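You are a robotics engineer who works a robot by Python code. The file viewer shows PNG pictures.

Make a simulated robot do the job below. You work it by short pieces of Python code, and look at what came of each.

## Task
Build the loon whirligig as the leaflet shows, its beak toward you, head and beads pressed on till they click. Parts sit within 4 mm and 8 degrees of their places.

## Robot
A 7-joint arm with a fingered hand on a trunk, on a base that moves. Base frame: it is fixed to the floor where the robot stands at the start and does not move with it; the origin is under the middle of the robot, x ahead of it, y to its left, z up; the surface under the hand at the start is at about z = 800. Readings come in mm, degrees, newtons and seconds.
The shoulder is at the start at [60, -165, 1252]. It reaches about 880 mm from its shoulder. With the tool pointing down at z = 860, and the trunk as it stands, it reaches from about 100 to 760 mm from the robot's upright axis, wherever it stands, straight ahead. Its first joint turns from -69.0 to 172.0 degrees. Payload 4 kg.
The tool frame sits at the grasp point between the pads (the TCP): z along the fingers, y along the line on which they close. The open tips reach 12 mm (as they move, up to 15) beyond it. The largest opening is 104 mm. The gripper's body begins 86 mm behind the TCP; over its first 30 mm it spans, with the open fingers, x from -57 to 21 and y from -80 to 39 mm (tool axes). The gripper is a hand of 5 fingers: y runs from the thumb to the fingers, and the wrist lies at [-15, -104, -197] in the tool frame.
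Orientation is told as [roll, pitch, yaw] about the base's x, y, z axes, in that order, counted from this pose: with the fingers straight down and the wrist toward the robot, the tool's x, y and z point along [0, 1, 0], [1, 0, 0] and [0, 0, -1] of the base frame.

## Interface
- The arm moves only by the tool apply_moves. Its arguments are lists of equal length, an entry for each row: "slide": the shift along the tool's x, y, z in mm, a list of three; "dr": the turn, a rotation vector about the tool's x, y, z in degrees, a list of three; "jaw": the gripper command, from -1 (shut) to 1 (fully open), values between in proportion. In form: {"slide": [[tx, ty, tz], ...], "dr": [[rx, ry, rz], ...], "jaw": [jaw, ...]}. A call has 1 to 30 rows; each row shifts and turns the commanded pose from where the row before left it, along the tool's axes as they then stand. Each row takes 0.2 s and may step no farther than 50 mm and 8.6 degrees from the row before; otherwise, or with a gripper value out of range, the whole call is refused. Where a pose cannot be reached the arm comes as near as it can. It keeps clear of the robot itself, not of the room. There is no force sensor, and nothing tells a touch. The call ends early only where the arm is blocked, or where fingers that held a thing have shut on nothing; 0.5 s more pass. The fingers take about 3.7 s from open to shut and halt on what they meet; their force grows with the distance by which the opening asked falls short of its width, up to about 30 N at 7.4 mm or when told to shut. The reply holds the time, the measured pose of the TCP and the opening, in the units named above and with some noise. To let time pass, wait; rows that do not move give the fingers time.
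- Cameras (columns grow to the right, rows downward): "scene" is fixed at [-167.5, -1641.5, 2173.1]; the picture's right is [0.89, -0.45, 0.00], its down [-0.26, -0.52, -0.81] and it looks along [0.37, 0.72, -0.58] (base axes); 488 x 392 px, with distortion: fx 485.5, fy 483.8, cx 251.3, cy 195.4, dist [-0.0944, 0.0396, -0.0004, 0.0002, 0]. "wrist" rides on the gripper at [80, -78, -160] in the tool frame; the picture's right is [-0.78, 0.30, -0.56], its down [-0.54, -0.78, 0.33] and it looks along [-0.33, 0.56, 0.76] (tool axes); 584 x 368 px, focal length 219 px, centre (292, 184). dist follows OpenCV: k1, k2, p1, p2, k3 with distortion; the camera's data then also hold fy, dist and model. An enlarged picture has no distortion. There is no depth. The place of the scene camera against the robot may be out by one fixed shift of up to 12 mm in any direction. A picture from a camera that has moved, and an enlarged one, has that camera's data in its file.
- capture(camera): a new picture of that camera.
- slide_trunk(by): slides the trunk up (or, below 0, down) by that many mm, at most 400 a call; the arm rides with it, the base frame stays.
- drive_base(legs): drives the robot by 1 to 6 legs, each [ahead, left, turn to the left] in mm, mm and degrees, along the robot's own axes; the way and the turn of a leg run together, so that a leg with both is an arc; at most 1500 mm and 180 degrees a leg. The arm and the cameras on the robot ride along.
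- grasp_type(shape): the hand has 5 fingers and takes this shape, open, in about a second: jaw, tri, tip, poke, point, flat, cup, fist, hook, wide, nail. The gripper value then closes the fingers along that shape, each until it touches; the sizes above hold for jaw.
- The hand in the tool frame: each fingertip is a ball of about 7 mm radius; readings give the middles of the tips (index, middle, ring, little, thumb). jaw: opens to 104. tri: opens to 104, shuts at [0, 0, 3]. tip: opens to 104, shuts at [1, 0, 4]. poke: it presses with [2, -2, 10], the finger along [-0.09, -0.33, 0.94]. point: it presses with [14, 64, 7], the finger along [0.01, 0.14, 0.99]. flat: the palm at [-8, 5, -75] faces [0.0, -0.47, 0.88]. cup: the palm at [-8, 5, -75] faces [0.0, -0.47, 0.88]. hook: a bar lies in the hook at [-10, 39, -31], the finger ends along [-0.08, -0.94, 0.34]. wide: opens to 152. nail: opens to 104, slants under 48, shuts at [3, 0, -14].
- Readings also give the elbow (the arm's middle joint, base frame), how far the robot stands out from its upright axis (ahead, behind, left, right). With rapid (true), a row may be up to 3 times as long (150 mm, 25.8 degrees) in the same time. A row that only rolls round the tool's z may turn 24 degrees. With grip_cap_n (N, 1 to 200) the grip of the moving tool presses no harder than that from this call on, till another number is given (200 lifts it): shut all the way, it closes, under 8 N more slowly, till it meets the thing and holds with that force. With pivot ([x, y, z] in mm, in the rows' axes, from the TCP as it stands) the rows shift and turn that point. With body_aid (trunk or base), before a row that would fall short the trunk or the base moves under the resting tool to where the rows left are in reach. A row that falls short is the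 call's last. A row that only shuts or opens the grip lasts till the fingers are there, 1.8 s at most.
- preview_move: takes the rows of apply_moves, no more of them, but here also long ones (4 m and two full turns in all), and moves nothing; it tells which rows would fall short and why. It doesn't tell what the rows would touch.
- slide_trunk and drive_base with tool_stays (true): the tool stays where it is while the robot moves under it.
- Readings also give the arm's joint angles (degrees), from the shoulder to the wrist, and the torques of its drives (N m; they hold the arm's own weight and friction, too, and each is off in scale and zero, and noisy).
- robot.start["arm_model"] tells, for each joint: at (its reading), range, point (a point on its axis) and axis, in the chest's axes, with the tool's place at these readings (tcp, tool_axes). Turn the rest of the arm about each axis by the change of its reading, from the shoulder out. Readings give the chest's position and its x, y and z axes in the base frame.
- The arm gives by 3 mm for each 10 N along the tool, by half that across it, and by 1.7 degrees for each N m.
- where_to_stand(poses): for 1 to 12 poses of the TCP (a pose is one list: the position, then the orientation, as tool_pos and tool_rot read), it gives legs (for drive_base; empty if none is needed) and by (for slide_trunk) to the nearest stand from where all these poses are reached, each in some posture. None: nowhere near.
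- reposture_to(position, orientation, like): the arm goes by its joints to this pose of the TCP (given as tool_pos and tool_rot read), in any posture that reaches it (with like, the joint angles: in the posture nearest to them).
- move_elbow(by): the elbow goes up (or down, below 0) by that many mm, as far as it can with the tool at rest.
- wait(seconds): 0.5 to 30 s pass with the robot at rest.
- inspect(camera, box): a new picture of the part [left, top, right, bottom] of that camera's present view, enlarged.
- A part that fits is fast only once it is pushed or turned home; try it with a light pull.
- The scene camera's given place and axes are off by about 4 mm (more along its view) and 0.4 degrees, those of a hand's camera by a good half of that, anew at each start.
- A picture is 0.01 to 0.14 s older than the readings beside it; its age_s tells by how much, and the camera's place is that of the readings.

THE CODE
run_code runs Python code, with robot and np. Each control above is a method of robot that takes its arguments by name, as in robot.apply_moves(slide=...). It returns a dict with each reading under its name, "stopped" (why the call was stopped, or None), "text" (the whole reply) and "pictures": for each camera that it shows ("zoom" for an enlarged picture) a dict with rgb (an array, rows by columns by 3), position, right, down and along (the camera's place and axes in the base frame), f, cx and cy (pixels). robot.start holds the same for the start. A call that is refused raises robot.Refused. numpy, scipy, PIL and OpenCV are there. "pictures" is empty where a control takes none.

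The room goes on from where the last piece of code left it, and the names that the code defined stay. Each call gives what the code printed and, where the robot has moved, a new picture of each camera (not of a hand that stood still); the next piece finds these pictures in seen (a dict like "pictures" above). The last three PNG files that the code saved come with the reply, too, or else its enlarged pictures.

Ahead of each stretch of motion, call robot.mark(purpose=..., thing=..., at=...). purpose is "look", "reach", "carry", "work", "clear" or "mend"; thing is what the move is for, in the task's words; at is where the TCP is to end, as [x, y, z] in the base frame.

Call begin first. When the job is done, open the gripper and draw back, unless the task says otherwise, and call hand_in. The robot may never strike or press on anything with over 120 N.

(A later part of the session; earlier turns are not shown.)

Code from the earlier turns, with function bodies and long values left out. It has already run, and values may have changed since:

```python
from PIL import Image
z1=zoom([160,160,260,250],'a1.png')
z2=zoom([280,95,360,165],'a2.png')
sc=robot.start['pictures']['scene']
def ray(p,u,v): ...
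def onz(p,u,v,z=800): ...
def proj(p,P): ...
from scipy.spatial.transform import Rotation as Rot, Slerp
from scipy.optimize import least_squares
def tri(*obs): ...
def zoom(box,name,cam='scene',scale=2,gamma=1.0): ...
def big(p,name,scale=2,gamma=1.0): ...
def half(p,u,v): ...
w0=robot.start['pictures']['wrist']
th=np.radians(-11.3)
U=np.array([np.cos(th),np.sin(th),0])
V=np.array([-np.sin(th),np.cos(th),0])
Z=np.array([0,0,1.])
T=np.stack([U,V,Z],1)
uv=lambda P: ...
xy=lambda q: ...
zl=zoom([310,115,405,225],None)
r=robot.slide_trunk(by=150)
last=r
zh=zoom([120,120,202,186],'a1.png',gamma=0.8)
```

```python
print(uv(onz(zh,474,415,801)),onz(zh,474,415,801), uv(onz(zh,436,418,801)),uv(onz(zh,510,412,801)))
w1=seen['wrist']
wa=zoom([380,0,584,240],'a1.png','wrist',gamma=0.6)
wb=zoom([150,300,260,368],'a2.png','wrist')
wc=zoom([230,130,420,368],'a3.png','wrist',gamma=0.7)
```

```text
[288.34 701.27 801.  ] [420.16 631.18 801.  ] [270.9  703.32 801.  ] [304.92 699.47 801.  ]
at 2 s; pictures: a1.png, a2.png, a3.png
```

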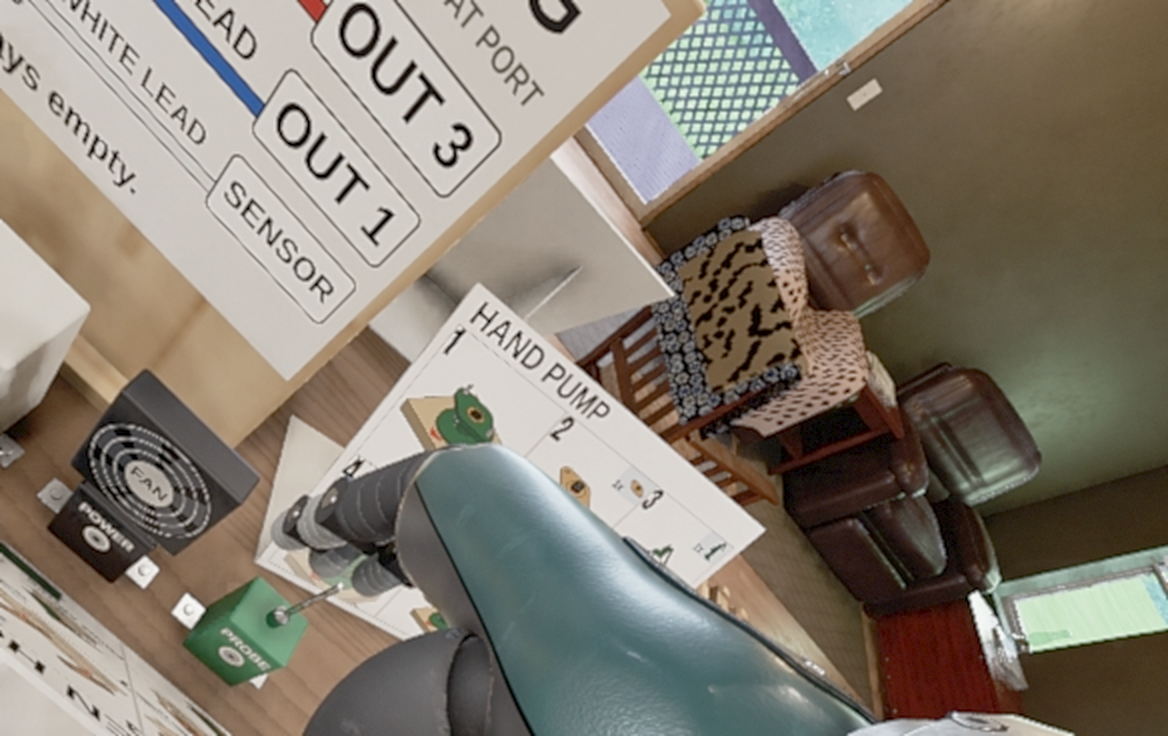

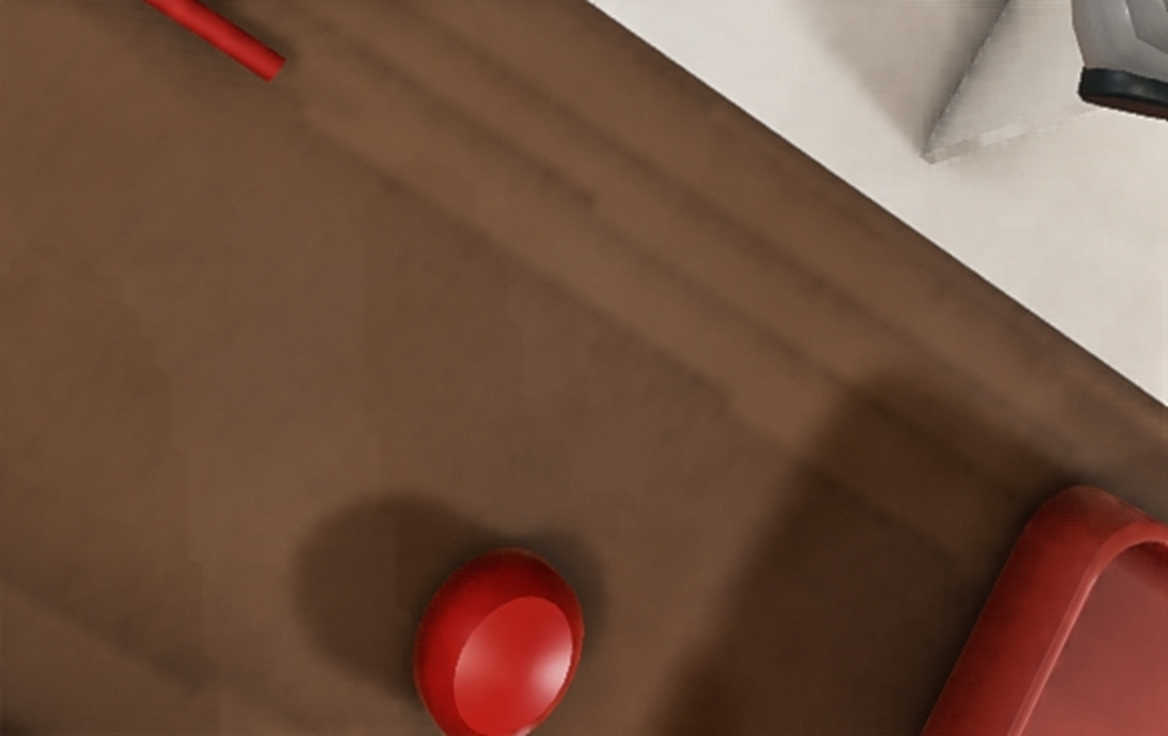

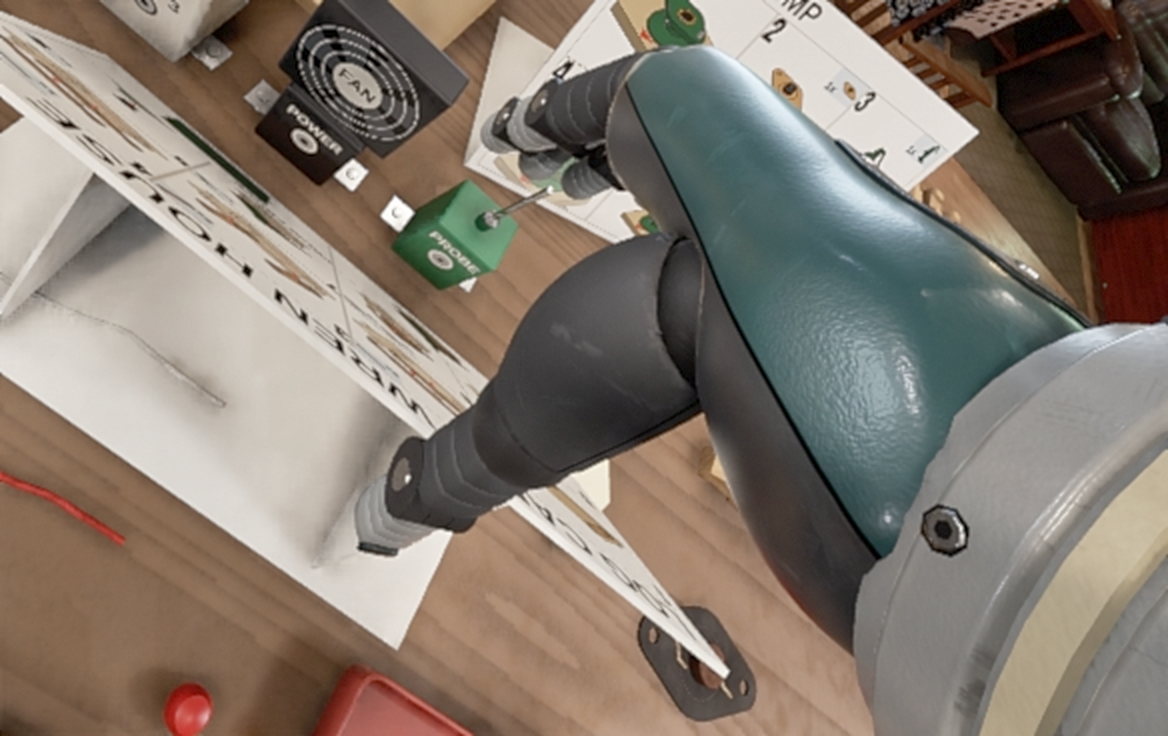

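```python
am=robot.start['arm_model']
AQ=np.array(am['at']);AP=np.array(am['point']);AA=np.array(am['axis']);AA/=np.linalg.norm(AA,axis=1)[:,None]
RNG=np.array(am['range']);TCP0=np.array(am['tcp']);TR0=Rot.from_matrix(np.array(am['tool_axes']).T).as_matrix()
R0=np.array([[0,1,0],[1,0,0],[0,0,-1.]]).T
def rv(a,deg): 
    a=np.array(a,float);return Rot.from_rotvec(a/np.linalg.norm(a)*np.radians(deg)).as_matrix()
def rod(a,deg):
    t=np.radians(deg);K=np.array([[0,-a[2],a[1]],[a[2],0,-a[0]],[-a[1],a[0],0]]);return np.eye(3)+np.sin(t)*K+(1-np.cos(t))*K@K
def Rof(rpy): return Rot.from_euler('xyz',rpy,degrees=True).as_matrix()@R0
def rpyof(R): return Rot.from_matrix(R@R0.T).as_euler('xyz',degrees=True)
def fk(q):
    R=np.eye(3);t=np.zeros(3);ps=[];ax=[]
    for i in range(7):
        ps.append(R@AP[i]+t);ax.append(R@AA[i])
        Ri=rod(AA[i],q[i]-AQ[i]);t=t+R@(AP[i]-Ri@AP[i]);R=R@Ri
    return R@TCP0+t,R@TR0,np.array(ps),np.array(ax)
def chest(x,y,h,z):
    Rz=rv([0,0,1],h);return np.array([x,y,0])+Rz@np.array([-24,1,z]),Rz@rv([0,1,0],1.08)
def chest_of(r): return np.array(r['chest position']),np.array(r['chest axes']).T
def pose(r): return np.array(r['tool_pos']),Rof(r['tool_rot'])
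def ik(p,R,ch,q0,it=30,cen=0.0):
    c,C=ch;p=C.T@(p-c);R=C.T@R;q=np.array(q0,float)
    for k in range(it):
        t,Rt,ps,ax=fk(q)
        e=np.r_[(p-t)/300,Rot.from_matrix(R@Rt.T).as_rotvec()]
        J=np.r_[np.cross(ax,t-ps).T/300,ax.T]
        Ji=J.T@np.linalg.inv(J@J.T+1e-4*np.eye(6))
        dq=np.degrees(Ji@e)
        if cen and k<it-8:
            s=(q-RNG.mean(1))/(np.ptp(RNG,axis=1)/2)
            dq+=(np.eye(7)-Ji@J)@(-cen*s**3)
        m=np.abs(dq).max()
        if m>15:dq*=15/m
        q=np.clip(q+dq,RNG[:,0],RNG[:,1])
        if not cen and np.linalg.norm(e)<1e-4:break
    t,Rt,ps,ax=fk(q)
    return q,np.linalg.norm(p-t)+np.degrees(np.linalg.norm(Rot.from_matrix(R@Rt.T).as_rotvec())),ps@C.T+c
def interp(p0,Ra,wps,step=35,astep=7):
    # wps: list of (p,R,jaw or None[,step]); returns poses
    out=[];p=p0;R=Ra
    for w in wps:
        p1,R1,j=w[:3];st=w[3] if len(w)>3 else step
        a=Rot.from_matrix(R.T@R1).as_rotvec()
        n=int(max(1,np.ceil(np.linalg.norm(p1-p)/st),np.ceil(np.degrees(np.linalg.norm(a))/astep)))
        for k in range(1,n+1): out.append((p+(p1-p)*k/n,R@Rot.from_rotvec(a*k/n).as_matrix(),j))
        p,R=np.array(p1,float),R1
    return out
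def rows(p,R,poses):
    S=[];D=[];Jw=[]
    for p1,R1,j in poses:
        S.append([round(float(x),3) for x in R.T@(p1-p)]);D.append([round(float(x),3) for x in Rot.from_matrix(R.T@R1).as_rotvec(degrees=True)]);Jw.append(float(j));p,R=p1,R1
    return dict(slide=S,dr=D,jaw=Jw)
def simpath(poses,ch,q,show=3):
    for i,(p,R,j) in enumerate(poses):
        q,e,ps=ik(p,R,ch,q)
        if i%show==0 or i==len(poses)-1 or e>1: print(i,'tcp',uv(p).round(),'q',q.round(),'err %.1f'%e,'elbow',uv(ps[3]).round(),'wrist',uv(ps[5]).round())
    return q
def stand(u,v,h,z=1404):
    P=xy([u,v,0]);return chest(P[0],P[1],h-11.3,z)
for rr in (robot.start,last):
    c,C=chest_of(rr);t,R,ps,ax=fk(rr['joint angles']);print(C@t+c,rr['tool_pos'],rpyof(C@R),rr['tool_rot'],C@ps[3]+c,rr['elbow'])
print('robot uv',uv([-1.5,-0.8,0]))
Rg=Rof([0,0,-11.3+100]);pg=xy([288,701,832])
for st in [(-120,600,0),(-120,750,0),(-120,600,30),(-120,450,45),(-100,350,60),(-130,300,90),(-200,600,20),(-50,350,45)]:
    q,e,ps=ik(pg,Rg,stand(*st),last['joint angles'],it=60,cen=5)
    print(st,q.round(),round(e,1),uv(ps[3]).round())
    q,e,ps=ik(pg+[0,0,250],Rg,stand(*st),q)
    print('    up',q.round(),round(e,1),uv(ps[3]).round())
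for n,a in dict(rock=(580,368),rock2=(778,507),chair=(790,515),chair2=(870,615),wall=(645,232)).items(): print(n,uv(onz(wa,*a,0)))
```

```text
[406.61  41.13 978.71] [388.3, 41.3, 987.6] [ 0.35  1.27 -0.07] [0.3, 0.1, -0.1] [144.2  -96.19 929.65] [144.0, -97.2, 931.2]
[ 404.98   40.78 1126.65] [389.0, 39.9, 1136.9] [ 0.51  1.37 -0.06] [0.4, 0.4, 0.0] [ 139.84  -95.72 1079.06] [144.8, -96.9, 1079.3]
robot uv [-1.31 -1.08  0.  ]
(-120, 600, 0) [ 30.  13. -59.  73.  65. -59. -64.] 0.0 [ 106.  376. 1107.]
    up [ 44.  18. -52. 105.  69. -84. -35.] 0.0 [ 167.  345. 1162.]
(-120, 750, 0) [ 24.  29. -48.  80.  73. -64. -78.] 0.0 [  63.  433. 1120.]
    up [ 37.  39. -40. 113.  82. -85. -48.] 0.0 [ 107.  383. 1182.]
(-120, 600, 30) [ 10.  38. -37.  90.  66. -50. -55.] 0.0 [ 158.  342. 1126.]
    up [ 21.  51. -27. 123.  73. -74. -26.] 0.0 [ 220.  308. 1194.]
(-120, 450, 45) [ 14.  32. -35.  84.  57. -47. -40.] 0.0 [ 213.  311. 1113.]
    up [ 26.  42. -26. 117.  61. -76. -14.] 0.0 [ 280.  302. 1170.]
(-100, 350, 60) [ 13.  32. -29.  81.  51. -44. -29.] 0.0 [ 255.  298. 1112.]
    up [ 23.  43. -20. 114.  55. -76.  -6.] 0.0 [ 322.  300. 1168.]
(-130, 300, 90) [-14.  44.   1.  82.  64. -35. -29.] 0.0 [ 269.  311. 1157.]
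    up [-34.  61.  34. 114.  69. -58.  -5.] 0.0 [ 337.  281. 1263.]
(-200, 600, 20) [ 27.  25. -40.  69.  70. -59. -70.] 0.0 [  93.  394. 1119.]
    up [ 38.  35. -35. 102.  74. -82. -39.] 0.0 [ 146.  352. 1178.]
(-50, 350, 45) [ 22.  20. -46.  79.  43. -46. -25.] 0.0 [ 269.  292. 1098.]
    up [ 35.  25. -38. 111.  47. -81.  -5.] 0.0 [ 331.  311. 1143.]
rock [3389.14 -884.35    0.  ]
rock2 [ 4262.73 -2579.98     0.  ]
chair [ 4336.5  -2714.87     0.  ]
chair2 [ 4358.28 -3659.7      0.  ]
wall [ 5417.62 -1017.58     0.  ]
at 2 s; pictures: none, as the robot has not moved
```

```python
def leg(cur,tgt):
    # cur,tgt: (u,v,heading in table frame)
    d=np.array(tgt[:2],float)-np.array(cur[:2]);h=np.radians(cur[2]);t=np.radians(tgt[2]-cur[2])
    d=np.array([[np.cos(h),np.sin(h)],[-np.sin(h),np.cos(h)]])@d
    if abs(t)>1e-6: d=np.linalg.solve(np.array([[np.sin(t),-(1-np.cos(t))],[1-np.cos(t),np.sin(t)]])/t,d)
    return [float(round(d[0],1)),float(round(d[1],1)),float(round(np.degrees(t),2))]
def here(r=None):
    x,y,h=(r or last)['robot x, y, heading'];q=uv([x,y,0]);return [q[0],q[1],h+11.3]
def show(r):
    p,R=pose(r)
    print('t',r['time_s'],'stopped',r['stopped'],'| tcp uv',uv(p),'rot',r['tool_rot'],'grip',r['grip_width'],'\n  q',r['joint angles'],'tq',r['joint torques'],'elbow',uv(r['elbow']).round(),'base',np.array(here(r)),'chest z',r['chest position'][2])
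LOG=[]
def drive(tgts,**kw):
    global last,CP,CR
    cur=here();L=[]
    for t in tgts:
        t=list(t);t[2]=cur[2]+(t[2]-cur[2]+180)%360-180
        L.append(leg(cur,t));cur=t
    print(L)
    last=robot.drive_base(legs=L,**kw);LOG.append(last);CP,CR=pose(last);show(last);return last
robot.mark(purpose='reach',thing='head',at=[420,631,835])
r=drive([(-120,520,30)])
zh=zoom([120,120,202,186],'a1.png',gamma=0.7)
```

```text
[[73.5, 531.7, 18.6]]
t 6.2 stopped None | tcp uv [ 195.05  753.93 1138.3 ] rot [0.1, 0.1, 18.8] grip 103.4 
  q [11.0, -8.8, -36.0, 132.2, -22.8, -113.6, 21.7] tq [7.69, -4.74, 0.07, 5.48, -0.17, 0.39, -0.12] elbow [  51.  502. 1077.] base [-118.54  520.77   30.5 ] chest z 1403.1
at 6 s; pictures: scene, wrist, a1.png
```

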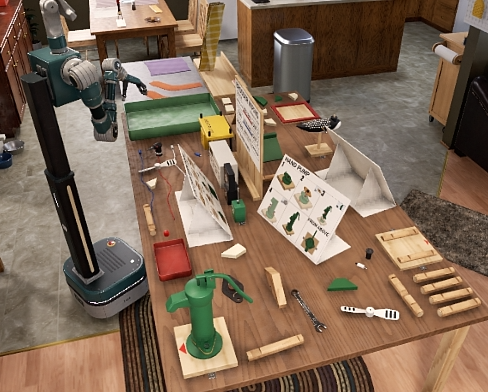

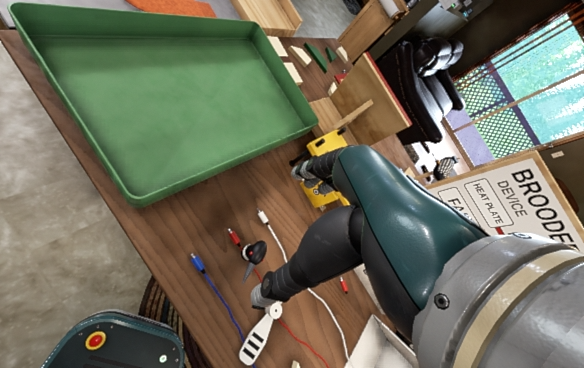

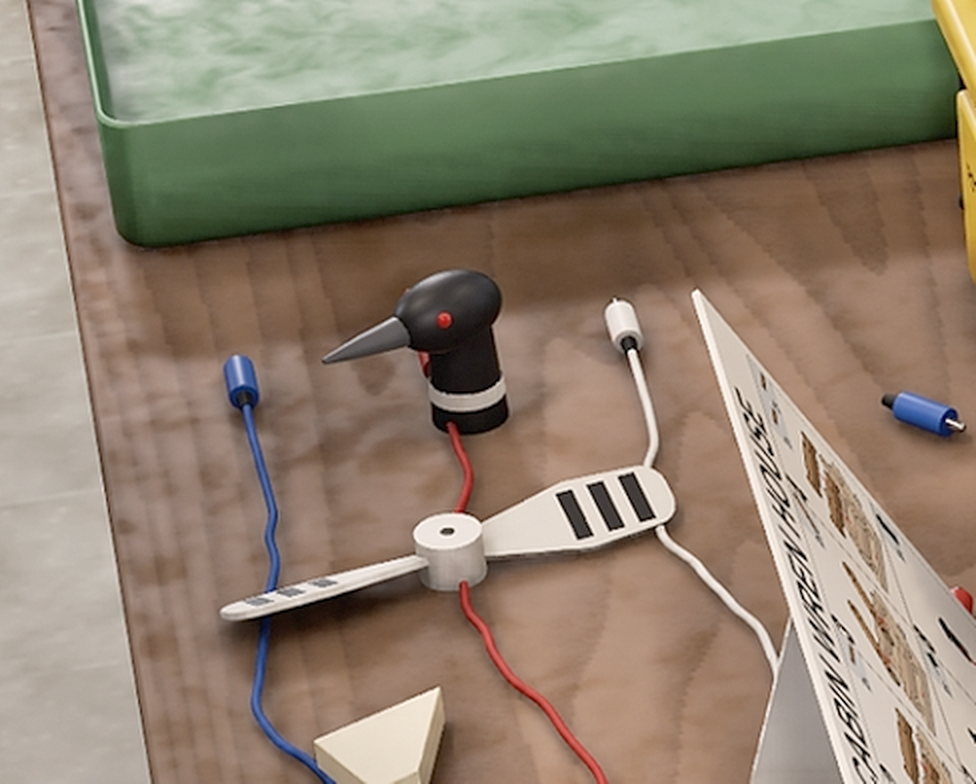

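```python
w2=seen['wrist']
wa=zoom([205,225,305,288],'a1.png','wrist',gamma=0.7)
wb=zoom([290,45,390,108],'a2.png','wrist')
wc=zoom([215,290,335,368],'a3.png','wrist',gamma=1)
```

```text
at 6 s; pictures: a1.png, a2.png, a3.png
```

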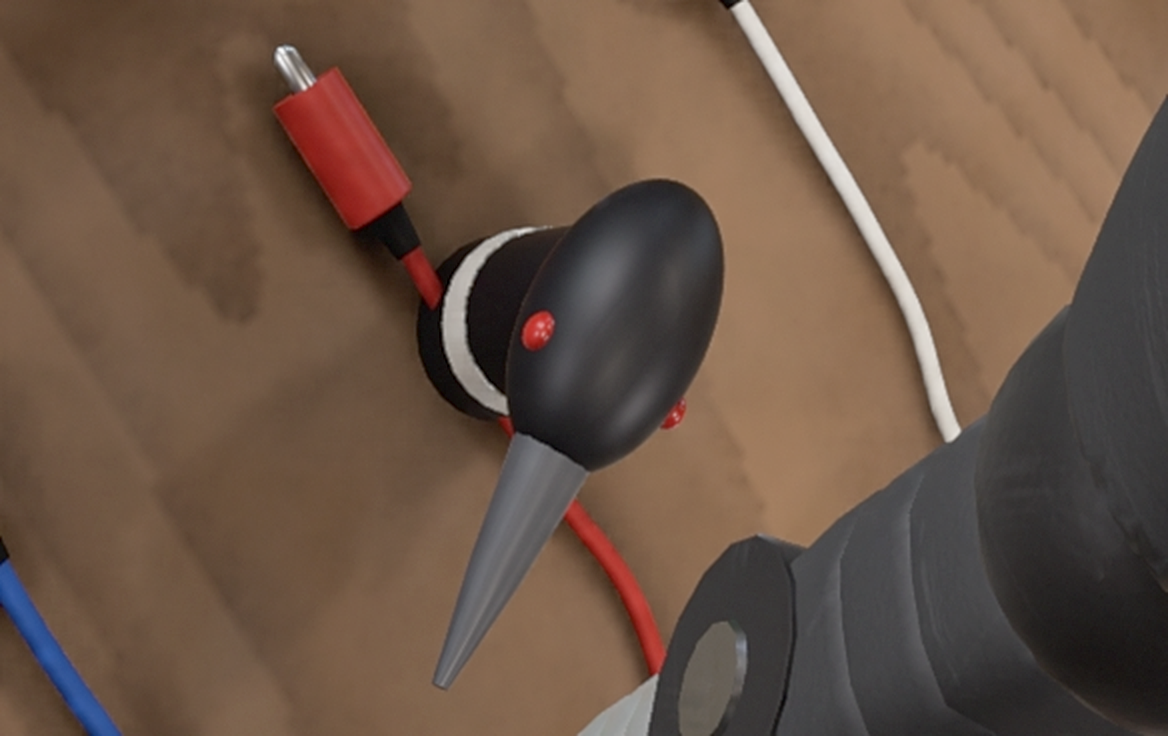

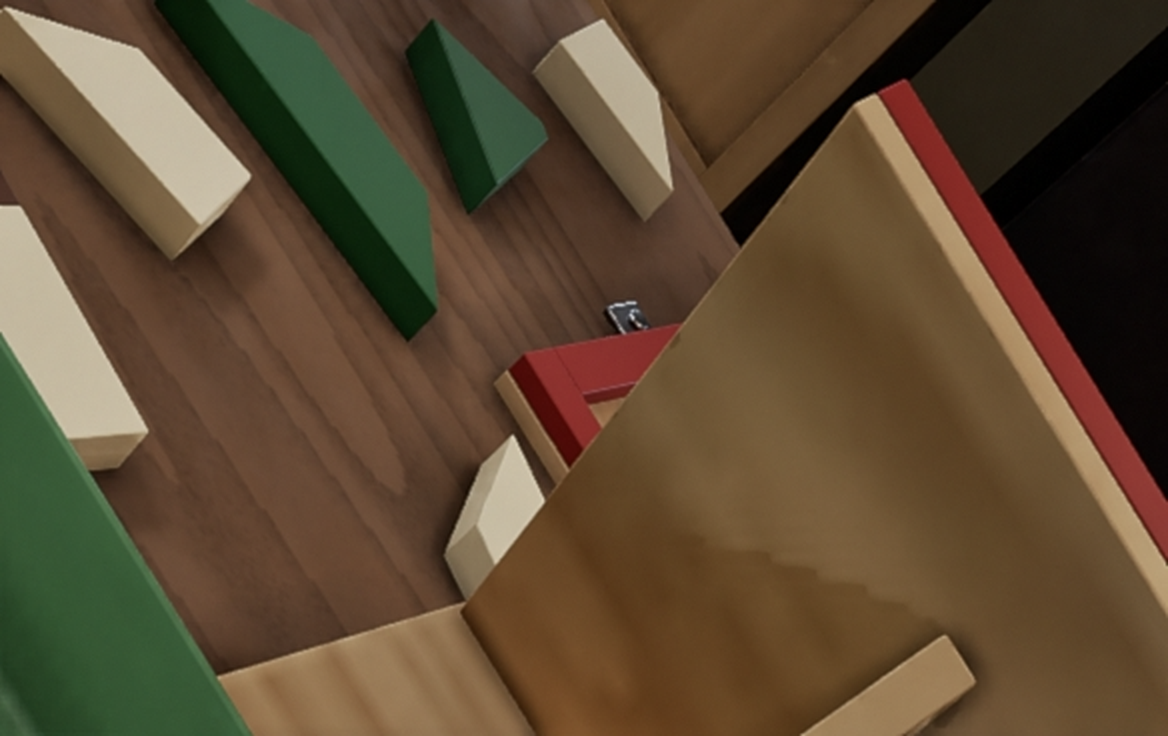

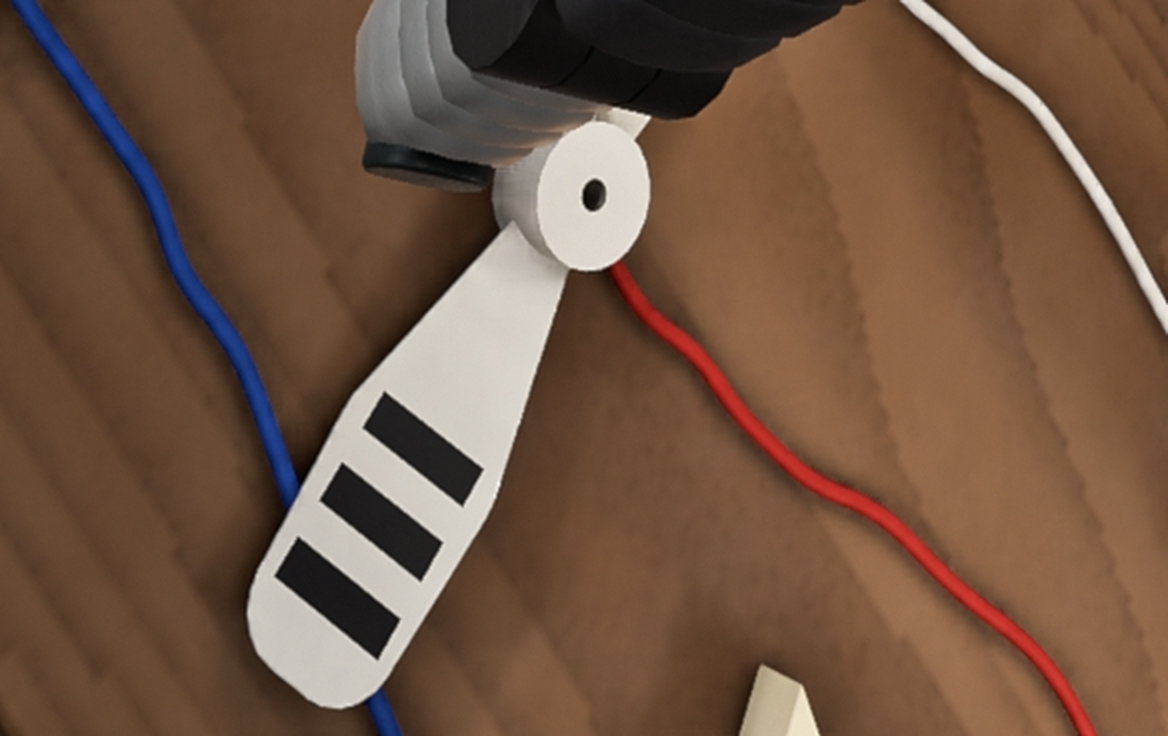

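```python
for n,a,b,w in [('beak',(324,361),(440,686),wa),('eyeL',(445,320),(671,413),wa),('beakroot',(402,334),(553,446),wa),('headc',(449,309),(615,325),wa),('neckbase',(470,411),(500,328),wa),('hub',(447,531),(594,195),wc),('tip',(221,611),(292,690),wc),('stripe',(259,600),(337,598),wc)]:
    X,e=tri((zh,*a),(w,*b));print(n,uv(X),e)
print('eyeR',uv(onz(wa,540,330,865)),uv(onz(wa,671,413,865)))
X,e=tri((zh,447,531),(wc,594,195))
print([np.linalg.norm(onz(wc,*a,X[2])-onz(wc,594,195,X[2])) for a in [(538,205),(650,187),(603,121),(585,271),(583,196),(606,193),(595,178),(593,211)]])
X,e=tri((zh,449,309),(wa,615,325))
print([uv(onz(wa,*a,X[2])) for a in [(680,182),(552,462),(540,275),(692,378)]])
```

```text
beak [221.03 666.7  859.42] [1.83 1.83]
eyeL [277.52 677.71 865.53] [2.19 2.19]
beakroot [258.52 684.93 857.63] [1.36 1.36]
headc [280.22 695.37 860.68] [2.93 2.93]
neckbase [284.06 697.91 804.24] [2.71 2.71]
hub [260.92 563.69 823.87] [1.54 1.54]
tip [158.78 537.99 815.73] [0.93 0.93]
stripe [175.01 543.17 815.18] [1.61 1.61]
eyeR [263.1  703.65 865.  ] [275.4  677.44 865.  ]
[np.float64(14.578978168981756), np.float64(15.055994876633948), np.float64(15.070754838585609), np.float64(15.030674619448874), np.float64(2.901060616490448), np.float64(3.186233908633749), np.float64(3.4160872123265658), np.float64(3.1960772955679846)]
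[array([302.39, 708.23, 860.68]), array([254.27, 683.48, 860.68]), array([270.14, 710.55, 860.68]), array([284.15, 678.74, 860.68])]
at 6 s; pictures: none, as the robot has not moved
```

```python
def Ryaw(a): return Rof([0,0,a-11.3])
def jw(w): return float(np.clip(w/52.-1,-1,1))
def preview(wps,step=35,astep=7,sim=True,show=3):
    ps=interp(CP,CR,wps,step,astep)
    if sim: simpath(ps,chest_of(last),last['joint angles'],show)
    if len(ps)>30: ps=interp(CP,CR,wps,100,20)
    print(len(ps),robot.preview_move(**rows(CP,CR,ps))['text'])
def run(ps,**kw):
    global last,CP,CR
    for i in range(0,len(ps),30):
        c=ps[i:i+30]
        last=robot.apply_moves(**rows(CP,CR,c),**kw);LOG.append(last)
        CP,CR=np.array(c[-1][0]),c[-1][1]
        p,R=pose(last)
        if last['stopped'] or 'short' in last['text']:
            print(last['text']);CP,CR=p,R;break
    show(last)
    print('  meas-cmd uv',uv(p-CP),'rot(uv)',uv(Rot.from_matrix(R@CR.T).as_rotvec(degrees=True)))
    return last
def go(wps,step=35,astep=7,**kw): return run(interp(CP,CR,wps,step,astep),**kw)
Rg=Ryaw(116);pg=xy([283,698,830])+Rg@np.array([2.5,0,0])
wps=[(xy([250,715,1030]),Ryaw(75),jw(80)),(pg+[0,0,95],Rg,jw(70))]
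preview(wps+[(pg,Rg,jw(70))])
```

```text
0 tcp [ 203.  748. 1123.] q [   8.   -6.  -36.  136.  -18. -111.   18.] err 0.0 elbow [  50.  491. 1069.] wrist [ 128.  674. 1320.]
3 tcp [ 226.  732. 1076.] q [  4.   5. -26. 134.   5. -98.   5.] err 0.0 elbow [  64.  424. 1064.] wrist [ 180.  637. 1274.]
6 tcp [ 250.  715. 1030.] q [  3.  15. -20. 126.  27. -86. -13.] err 0.0 elbow [  90.  371. 1073.] wrist [ 237.  610. 1227.]
9 tcp [265. 706. 978.] q [  6.  21. -20. 113.  46. -79. -35.] err 0.0 elbow [ 122.  345. 1087.] wrist [ 290.  603. 1175.]
12 tcp [281. 697. 925.] q [ 12.  24. -25.  98.  59. -78. -61.] err 0.0 elbow [ 155.  348. 1099.] wrist [ 340.  610. 1122.]
15 tcp [281. 697. 830.] q [ 11.  20. -27.  81.  59. -68. -73.] err 0.0 elbow [ 140.  367. 1089.] wrist [ 340.  610. 1027.]
16 every row is in reach
fingertips at the last pose, as now bent (base frame): [[392.0, 682.0, 825.0], [409.0, 688.0, 824.0], [425.0, 692.0, 828.0], [440.0, 694.0, 847.0], [428.0, 571.0, 825.0]]
at 6 s; pictures: scene, wrist
```

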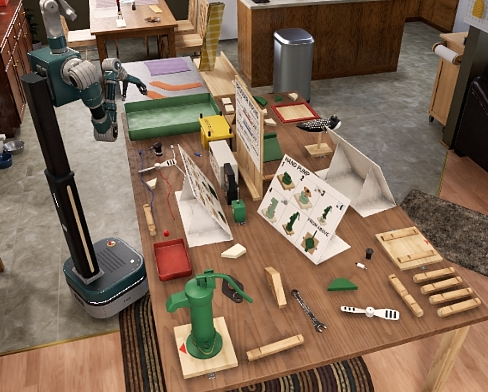

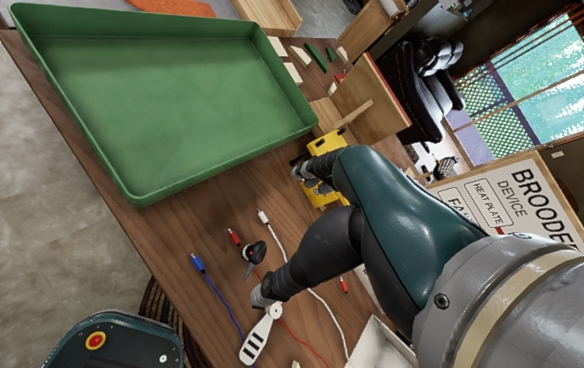

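```python
robot.mark(purpose='reach',thing='head',at=pg.tolist())
last=robot.grasp_type(shape='tri');print(last['fingertips']);show(last)
r=go(wps)
print(r['fingertips'])
wr=robot.capture(camera='wrist')['pictures']['wrist']
def zat(P,name,cam='wrist',w=100,gamma=1.0):
    p=robot.capture(camera=cam)['pictures'][cam];u,v=proj(p,P)[0];H,W=p['rgb'].shape[:2];h=w*H/W
    u=np.clip(u,w/2,W-w/2);v=np.clip(v,h/2,H-h/2)
    return zoom([u-w/2,v-h/2,u+w/2,v+h/2],name,cam,gamma=gamma)
wa2=zat(xy([270,692,835]),'a1.png',w=150,gamma=0.7)
zs=zat(xy([283,680,920]),'a2.png','scene',w=82,gamma=0.7)
```

```text
[[9.4, 58.0, 2.3], [-9.7, 59.2, 3.6], [-26.0, -7.3, -49.7], [-37.4, -11.0, -55.4], [-0.8, -58.8, 2.2]]
t 7.1 stopped None | tcp uv [ 194.31  753.07 1140.2 ] rot [0.2, 0.1, 18.8] grip 102.2 
  q [11.0, -8.9, -36.0, 132.4, -22.9, -113.7, 21.7] tq [8.57, -5.51, 0.1, 5.02, -0.22, 0.36, -0.03] elbow [  51.  502. 1077.] base [-118.68  520.94   30.5 ] chest z 1403.1
t 11.0 stopped None | tcp uv [282.   694.93 922.1 ] rot [-0.2, -0.4, 104.5] grip 71.0 
  q [18.7, 30.0, -35.4, 92.3, 67.0, -70.0, -59.5] tq [12.08, 1.85, 4.88, 6.24, 0.6, 0.2, -0.07] elbow [ 191.  328. 1124.] base [-118.68  520.94   30.5 ] chest z 1403.9
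  meas-cmd uv [ 1.25 -1.98 -2.9 ] rot(uv) [ 0.45 -0.01 -0.2 ]
[[9.1, 41.9, 4.3], [-8.7, 41.9, 3.5], [-25.1, -6.8, -55.1], [-36.8, -8.2, -61.4], [-0.2, -42.5, 3.0]]
at 11 s; pictures: scene, wrist, a1.png, a2.png
```

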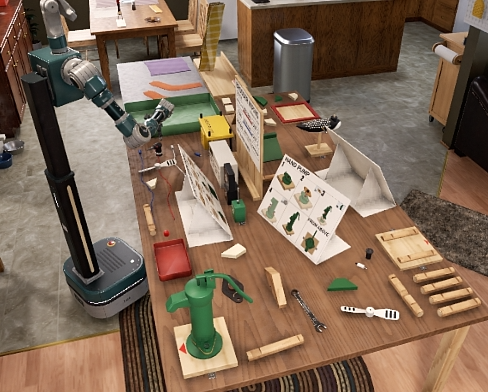

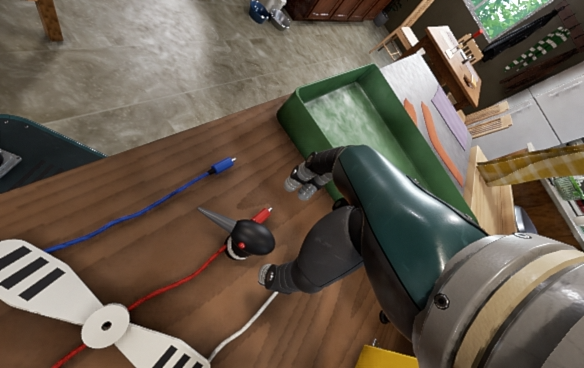

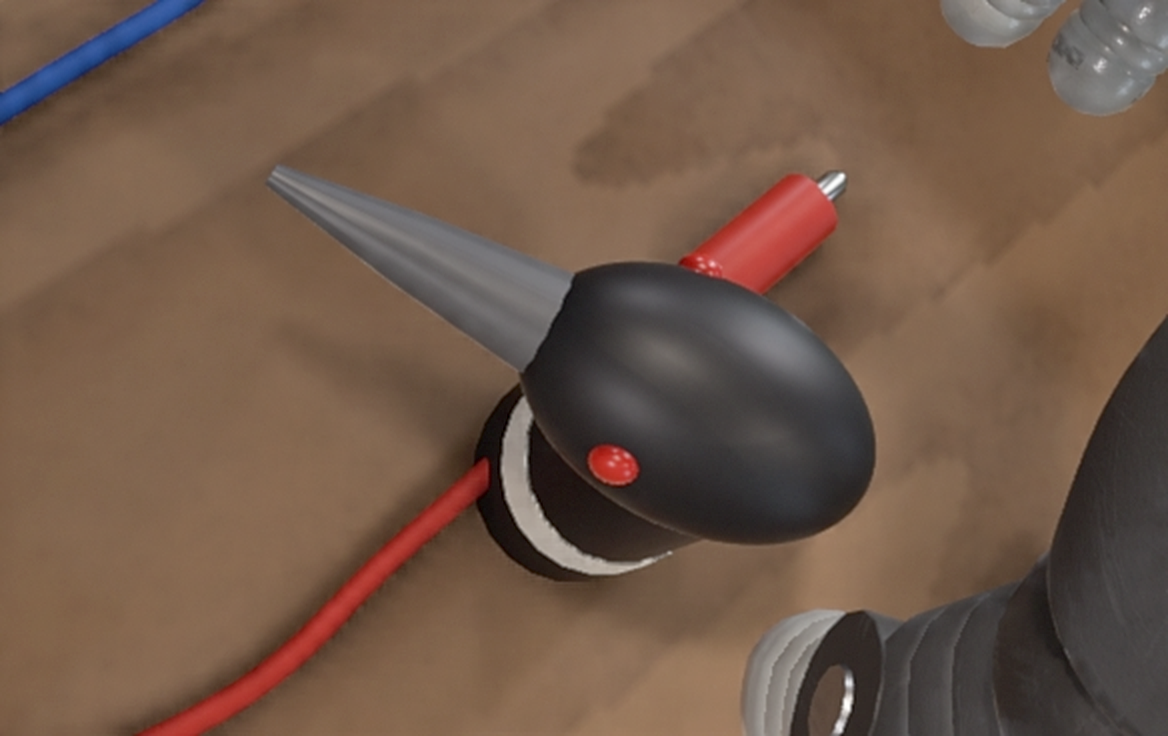

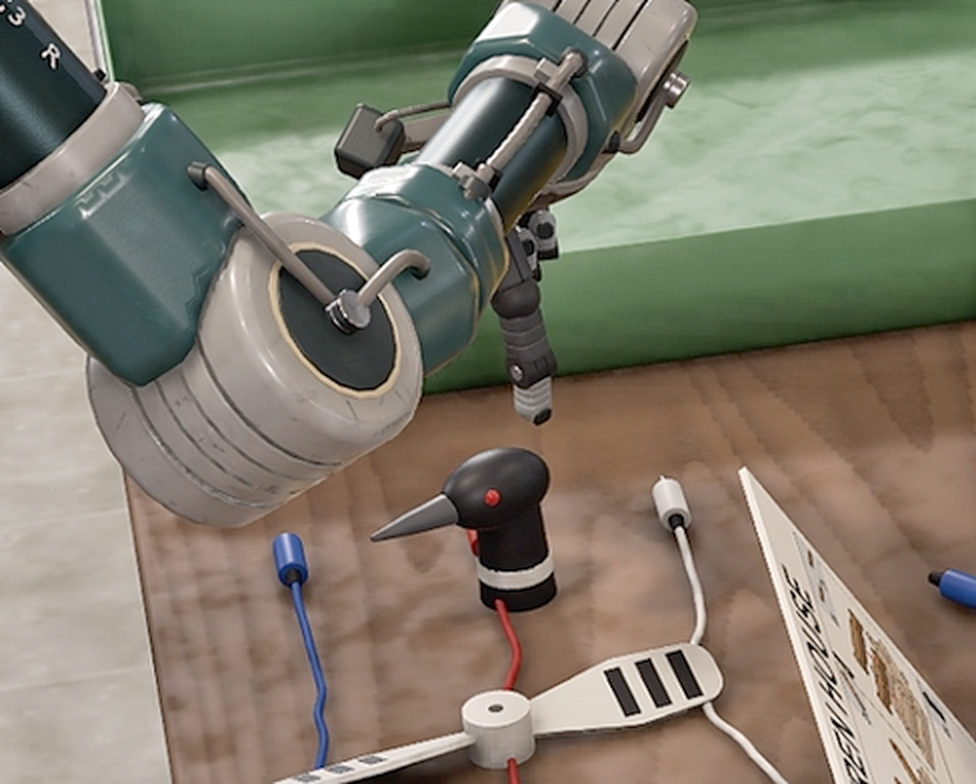

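```python
def fitcirc(p,pts,z,r=None):
    Q=np.array([onz(p,u,v,z)[:2] for u,v in pts])
    if r is None:
        s=least_squares(lambda x:np.linalg.norm(Q-x[:2],axis=1)-x[2],[*Q.mean(0),15]);return uv([*s.x[:2],z]),s.x[2],np.abs(s.fun).max()
    s=least_squares(lambda x:np.linalg.norm(Q-x[:2],axis=1)-r,Q.mean(0));return uv([*s.x[:2],z]),r,np.abs(s.fun).max()
for n,a,b,c in [('beak',(324,361),(440,686),(272,175)),('eyeL',(445,320),(671,413),(613,465))]:
    X,e=tri((wa,*b),(wa2,*c));print(n,uv(X),e)
    X,e=tri((zh,*a),(wa2,*c));print(n,uv(X),e)
print('eyeR',uv(onz(wa2,700,272,865)),uv(onz(wa2,613,465,865)))
for z in (800,802,804):
    print(fitcirc(wa2,[(515,387),(492,413),(479,440),(478,510),(492,540),(518,566),(548,579),(575,581)],z))
print(uv(onz(wa2,695,403,860)))
print(uv(onz(wr,105,326,823)))
```

```text
beak [221.88 665.37 852.98] [0.93 0.93]
beak [223.07 662.92 862.09] [0.41 0.41]
eyeL [278.73 676.53 859.91] [1.11 1.11]
eyeL [278.83 673.67 868.7 ] [0.48 0.48]
eyeR [266.34 701.17 865.  ] [278.94 675.07 865.  ]
(array([286.21, 695.09, 800.  ]), np.float64(17.426053522253763), np.float64(0.07571284144971457))
(array([285.91, 694.34, 802.  ]), np.float64(17.302726887544853), np.float64(0.07517701113851416))
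(array([285.61, 693.59, 804.  ]), np.float64(17.179400252516402), np.float64(0.0746411806449494))
[280.69 691.53 860.  ]
[262.25 561.01 823.  ]
at 11 s; pictures: none, as the robot has not moved
```

```python
def sync(rot=True):
    global CP,CR
    p,R=pose(last);CP=p
    if rot: CR=R
sync()
pg=xy([286,695,837])
robot.mark(purpose='reach',thing='head',at=pg.tolist())
r=go([(pg+[0,0,50],Rg,jw(62)),(pg+[0,0,10],Rg,jw(54),22),(pg,Rg,jw(50)),(pg,Rg,jw(50)),(pg,Rg,-1)],grip_cap_n=25)
print(r['fingertips'])
wa3=zat(xy([275,692,830]),'a1.png',w=170,gamma=0.7)
zs=zat(xy([283,680,860]),'a2.png','scene',w=82,gamma=0.7)
```

```text
t 14.1 stopped None | tcp uv [285.35 695.5  838.3 ] rot [0.2, 0.1, 104.9] grip 25.1 
  q [18.4, 24.9, -37.7, 76.2, 67.5, -63.0, -71.7] tq [11.71, 1.48, 4.54, 6.18, 0.62, 0.03, -0.07] elbow [ 180.  350. 1111.] base [-118.68  520.94   30.5 ] chest z 1403.9
  meas-cmd uv [-0.65  0.5   1.3 ] rot(uv) [-0.18  0.14  0.2 ]
[[9.7, 19.4, 4.3], [-9.5, 17.7, 3.1], [-24.2, -7.0, -60.0], [-35.8, -6.7, -67.2], [0.1, -20.3, 2.2]]
at 14 s; pictures: scene, wrist, a1.png, a2.png
```

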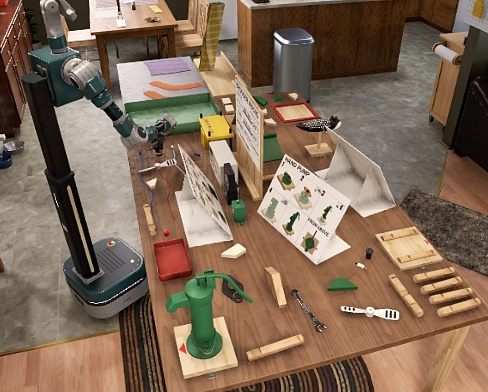

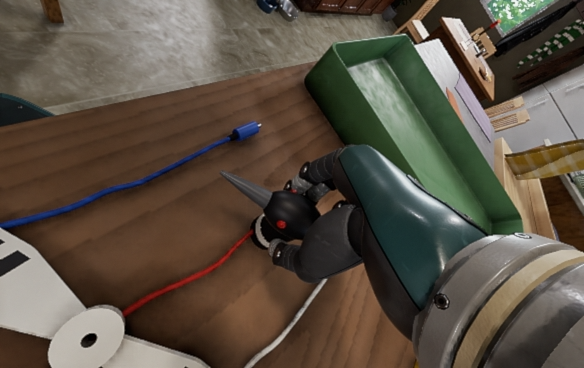

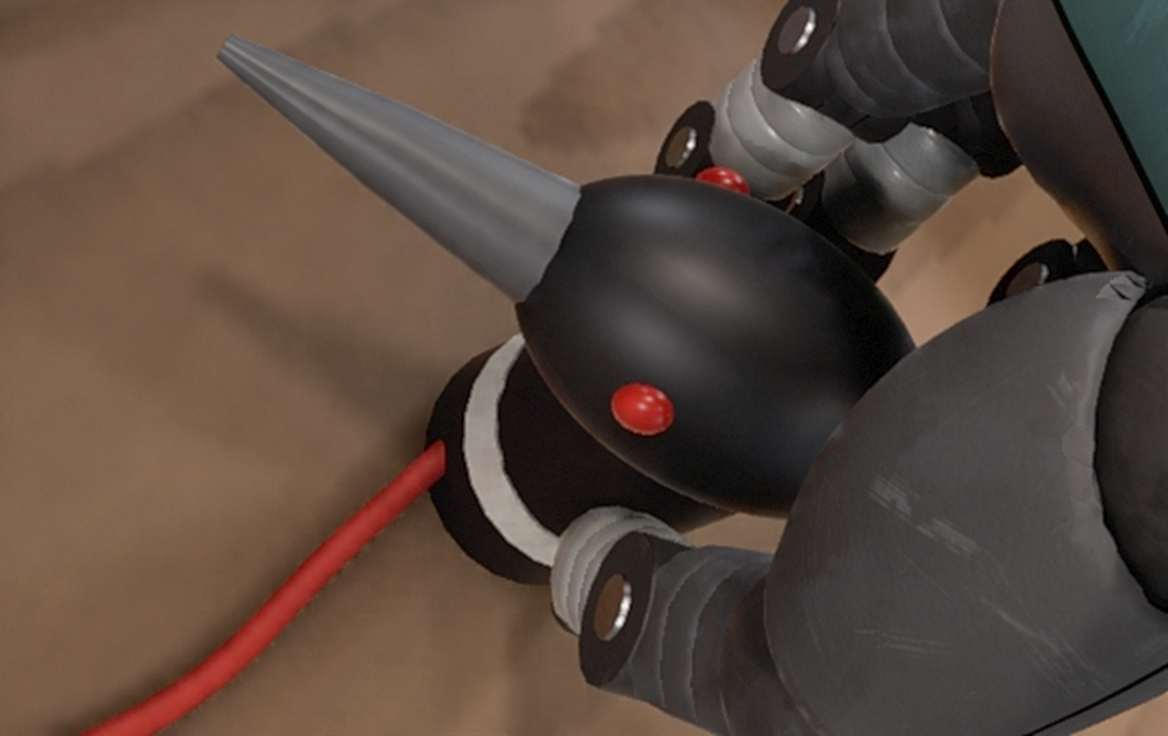

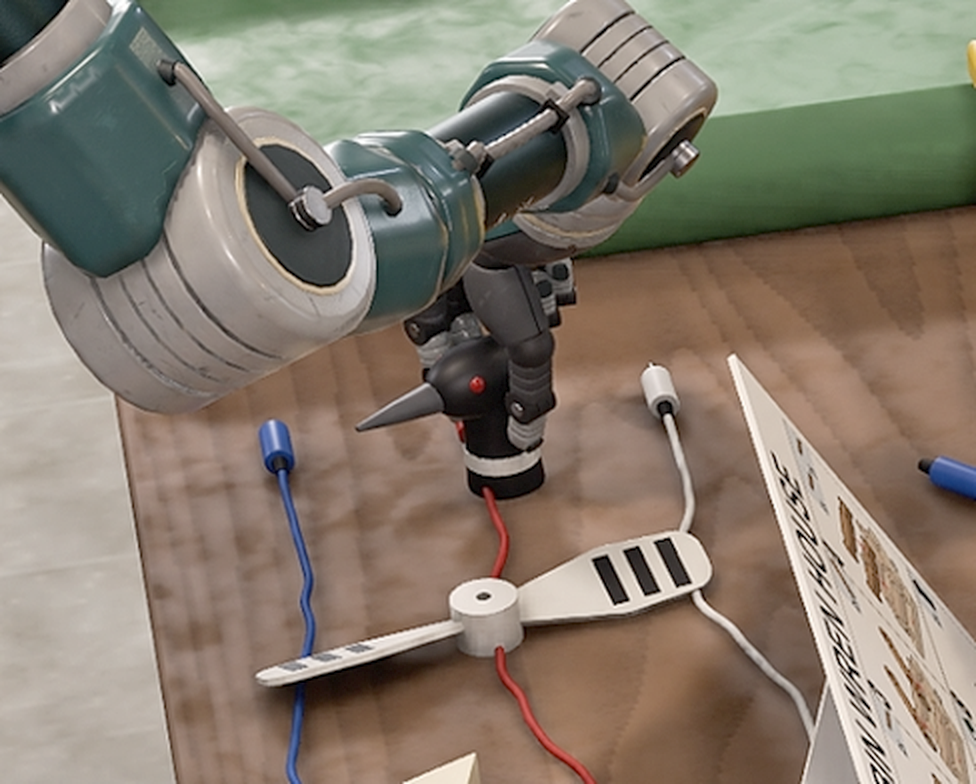

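```python
def totool(p,r=None):
    # picture p in the tool frame of reading r
    P,R=pose(r or last);q=dict(p)
    q['position']=R.T@(np.array(p['position'])-P)
    for k in ('right','down','along'): q[k]=R.T@np.array(p[k])
    return q
t3=totool(wa3);print(t3['position'],t3['right'],t3['down'],t3['along'])
grip_r=last
P,R=pose(last)
for z in (800,802):
    c=fitcirc(wa3,[(490,349),(460,369),(440,397),(429,424),(433,507),(446,536),(470,559),(500,576),(535,584)],z);print(c,R.T@(xy(c[0])-P))
wr=seen['wrist']
print('leg',uv(onz(wr,55,21,0)),uv(onz(sc,2,269,0)),'bowl',uv(onz(sc,24,148,0)),uv(onz(sc,12,165,0)),'sideboard',uv(onz(sc,18,135,0)))
for a in [(0,391),(150,391),(300,391),(487,391)]: print(uv(onz(sc,*a,0)))
Rp=Ryaw(270);pp=xy([1216,497,1043])
for st in [(1620,600,200),(1620,500,190),(1600,700,215),(1650,450,180)]:
    q,e,ps=ik(pp,Rp,stand(*st),last['joint angles'],it=60,cen=5)
    h=np.radians(st[2]);d=uv(pp)[:2]-st[:2]
    print(st,q.round(),round(e,1),uv(ps[3]).round(),'rel',np.array([[np.cos(h),np.sin(h)],[-np.sin(h),np.cos(h)]])@d)
def rel(a,l,z,st=None):
    st=st or here();h=np.radians(st[2]);return xy([st[0]+a*np.cos(h)-l*np.sin(h),st[1]+a*np.sin(h)+l*np.cos(h),z])
wps=[(pg+[0,0,40],Rg,-1,14),(rel(415,-45,1130),Ryaw(here()[2]+75),-1)]
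preview(wps)
```

```text
[  79.2   -78.07 -159.39] [-0.77  0.3  -0.56] [-0.54 -0.78  0.33] [-0.33  0.56  0.76]
(array([285.55, 694.31, 800.  ]), np.float64(17.361398935122452), np.float64(0.32145527345660696)) [ 0.21 -1.09 38.3 ]
(array([285.18, 693.27, 802.  ]), np.float64(17.18611979417561), np.float64(0.31820988970394026)) [ 1.01 -1.86 36.31]
leg [-797.32  882.47   -0.  ] [-800.68  913.92    0.  ] bowl [-819.45 2537.01    0.  ] [-891.44 2255.09    0.  ] sideboard [-903.5  2818.54    0.  ]
[-699.26  -19.02    0.  ]
[  36.72 -205.3     0.  ]
[ 754.72 -402.74    0.  ]
[1654.94 -674.34    0.  ]
(1620, 600, 200) [ 31.  44. -46. 119.  63. -67. -17.] 0.0 [1303.  900. 1182.] rel [414.86 -41.39]
(1620, 500, 190) [ 30.  49. -45. 119.  73. -67. -31.] 0.0 [1368.  872. 1198.] rel [398.38 -67.2 ]
(1600, 700, 215) [ 28.  44. -43. 121.  52. -67.  -2.] 0.0 [1227.  914. 1174.] rel [430.99 -53.97]
(1650, 450, 180) [ 40.  42. -50. 108.  80. -72. -43.] 0.0 [1420.  831. 1198.] rel [434. -47.]
0 tcp [286. 695. 850.] q [ 16.  28. -37.  85.  66. -63. -67.] err 0.0 elbow [ 177.  343. 1112.] wrist [ 345.  608. 1048.]
3 tcp [283. 695. 909.] q [ 16.  32. -36.  96.  65. -68. -58.] err 0.0 elbow [ 186.  326. 1122.] wrist [ 340.  606. 1106.]
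6 tcp [ 274.  694. 1004.] q [ 18.  35. -32. 111.  65. -76. -41.] err 0.0 elbow [ 202.  312. 1138.] wrist [ 325.  602. 1201.]
9 tcp [ 265.  693. 1098.] q [ 25.  37. -28. 122.  68. -85. -26.] err 0.0 elbow [ 229.  320. 1156.] wrist [ 309.  597. 1296.]
10 tcp [ 262.  693. 1130.] q [ 28.  36. -27. 125.  69. -89. -21.] err 0.0 elbow [ 241.  328. 1163.] wrist [ 304.  596. 1327.]
11 every row is in reach
fingertips at the last pose, as now bent (base frame): [[383.0, 649.0, 1126.0], [401.0, 649.0, 1127.0], [419.0, 625.0, 1190.0], [430.0, 626.0, 1197.0], [395.0, 609.0, 1127.0]]
at 14 s; pictures: scene, wrist
```

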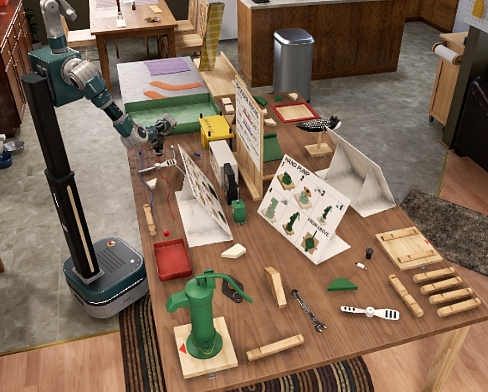

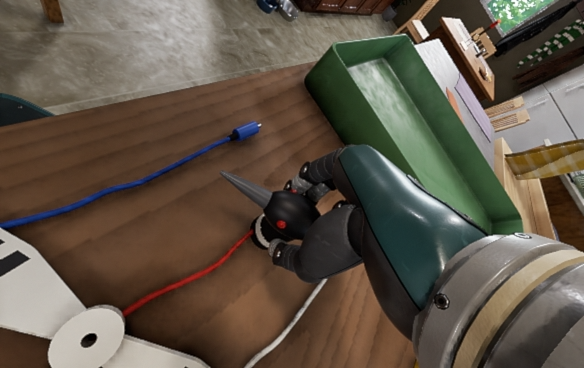

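```python
robot.mark(purpose='carry',thing='head',at=pp.tolist())
wps=[(pg+[0,0,40],Rg,-1,14),(rel(415,-42,1125),Ryaw(here()[2]+70),-1)]
r=go(wps)
print(r['fingertips'],r['stands out'])
P,R=pose(last)
wa4=zat(P+R@np.array([10,1,8]),'a1.png',w=170,gamma=0.7)
w4=big(robot.capture(camera='wrist')['pictures']['wrist'],'a2.png',gamma=0.7)
```

```text
t 16.8 stopped None | tcp uv [ 261.43  697.34 1124.7 ] rot [0.1, 0.0, 89.1] grip 23.0 
  q [26.9, 32.8, -26.6, 121.6, 64.2, -88.9, -19.2] tq [12.22, 1.66, 5.14, 4.11, 0.36, 0.36, -0.11] elbow [ 233.  331. 1150.] base [-118.68  520.94   30.5 ] chest z 1403.5
  meas-cmd uv [ 1.21  1.96 -0.3 ] rot(uv) [-0.02  0.1  -0.1 ]
[[9.7, 19.4, 4.3], [-7.6, 19.2, 4.1], [-25.5, -3.5, -64.7], [-37.1, -4.5, -71.0], [0.1, -20.3, 2.2]] [483.0, 242.0, 242.0, 407.0]
at 17 s; pictures: scene, wrist, a1.png, a2.png
```

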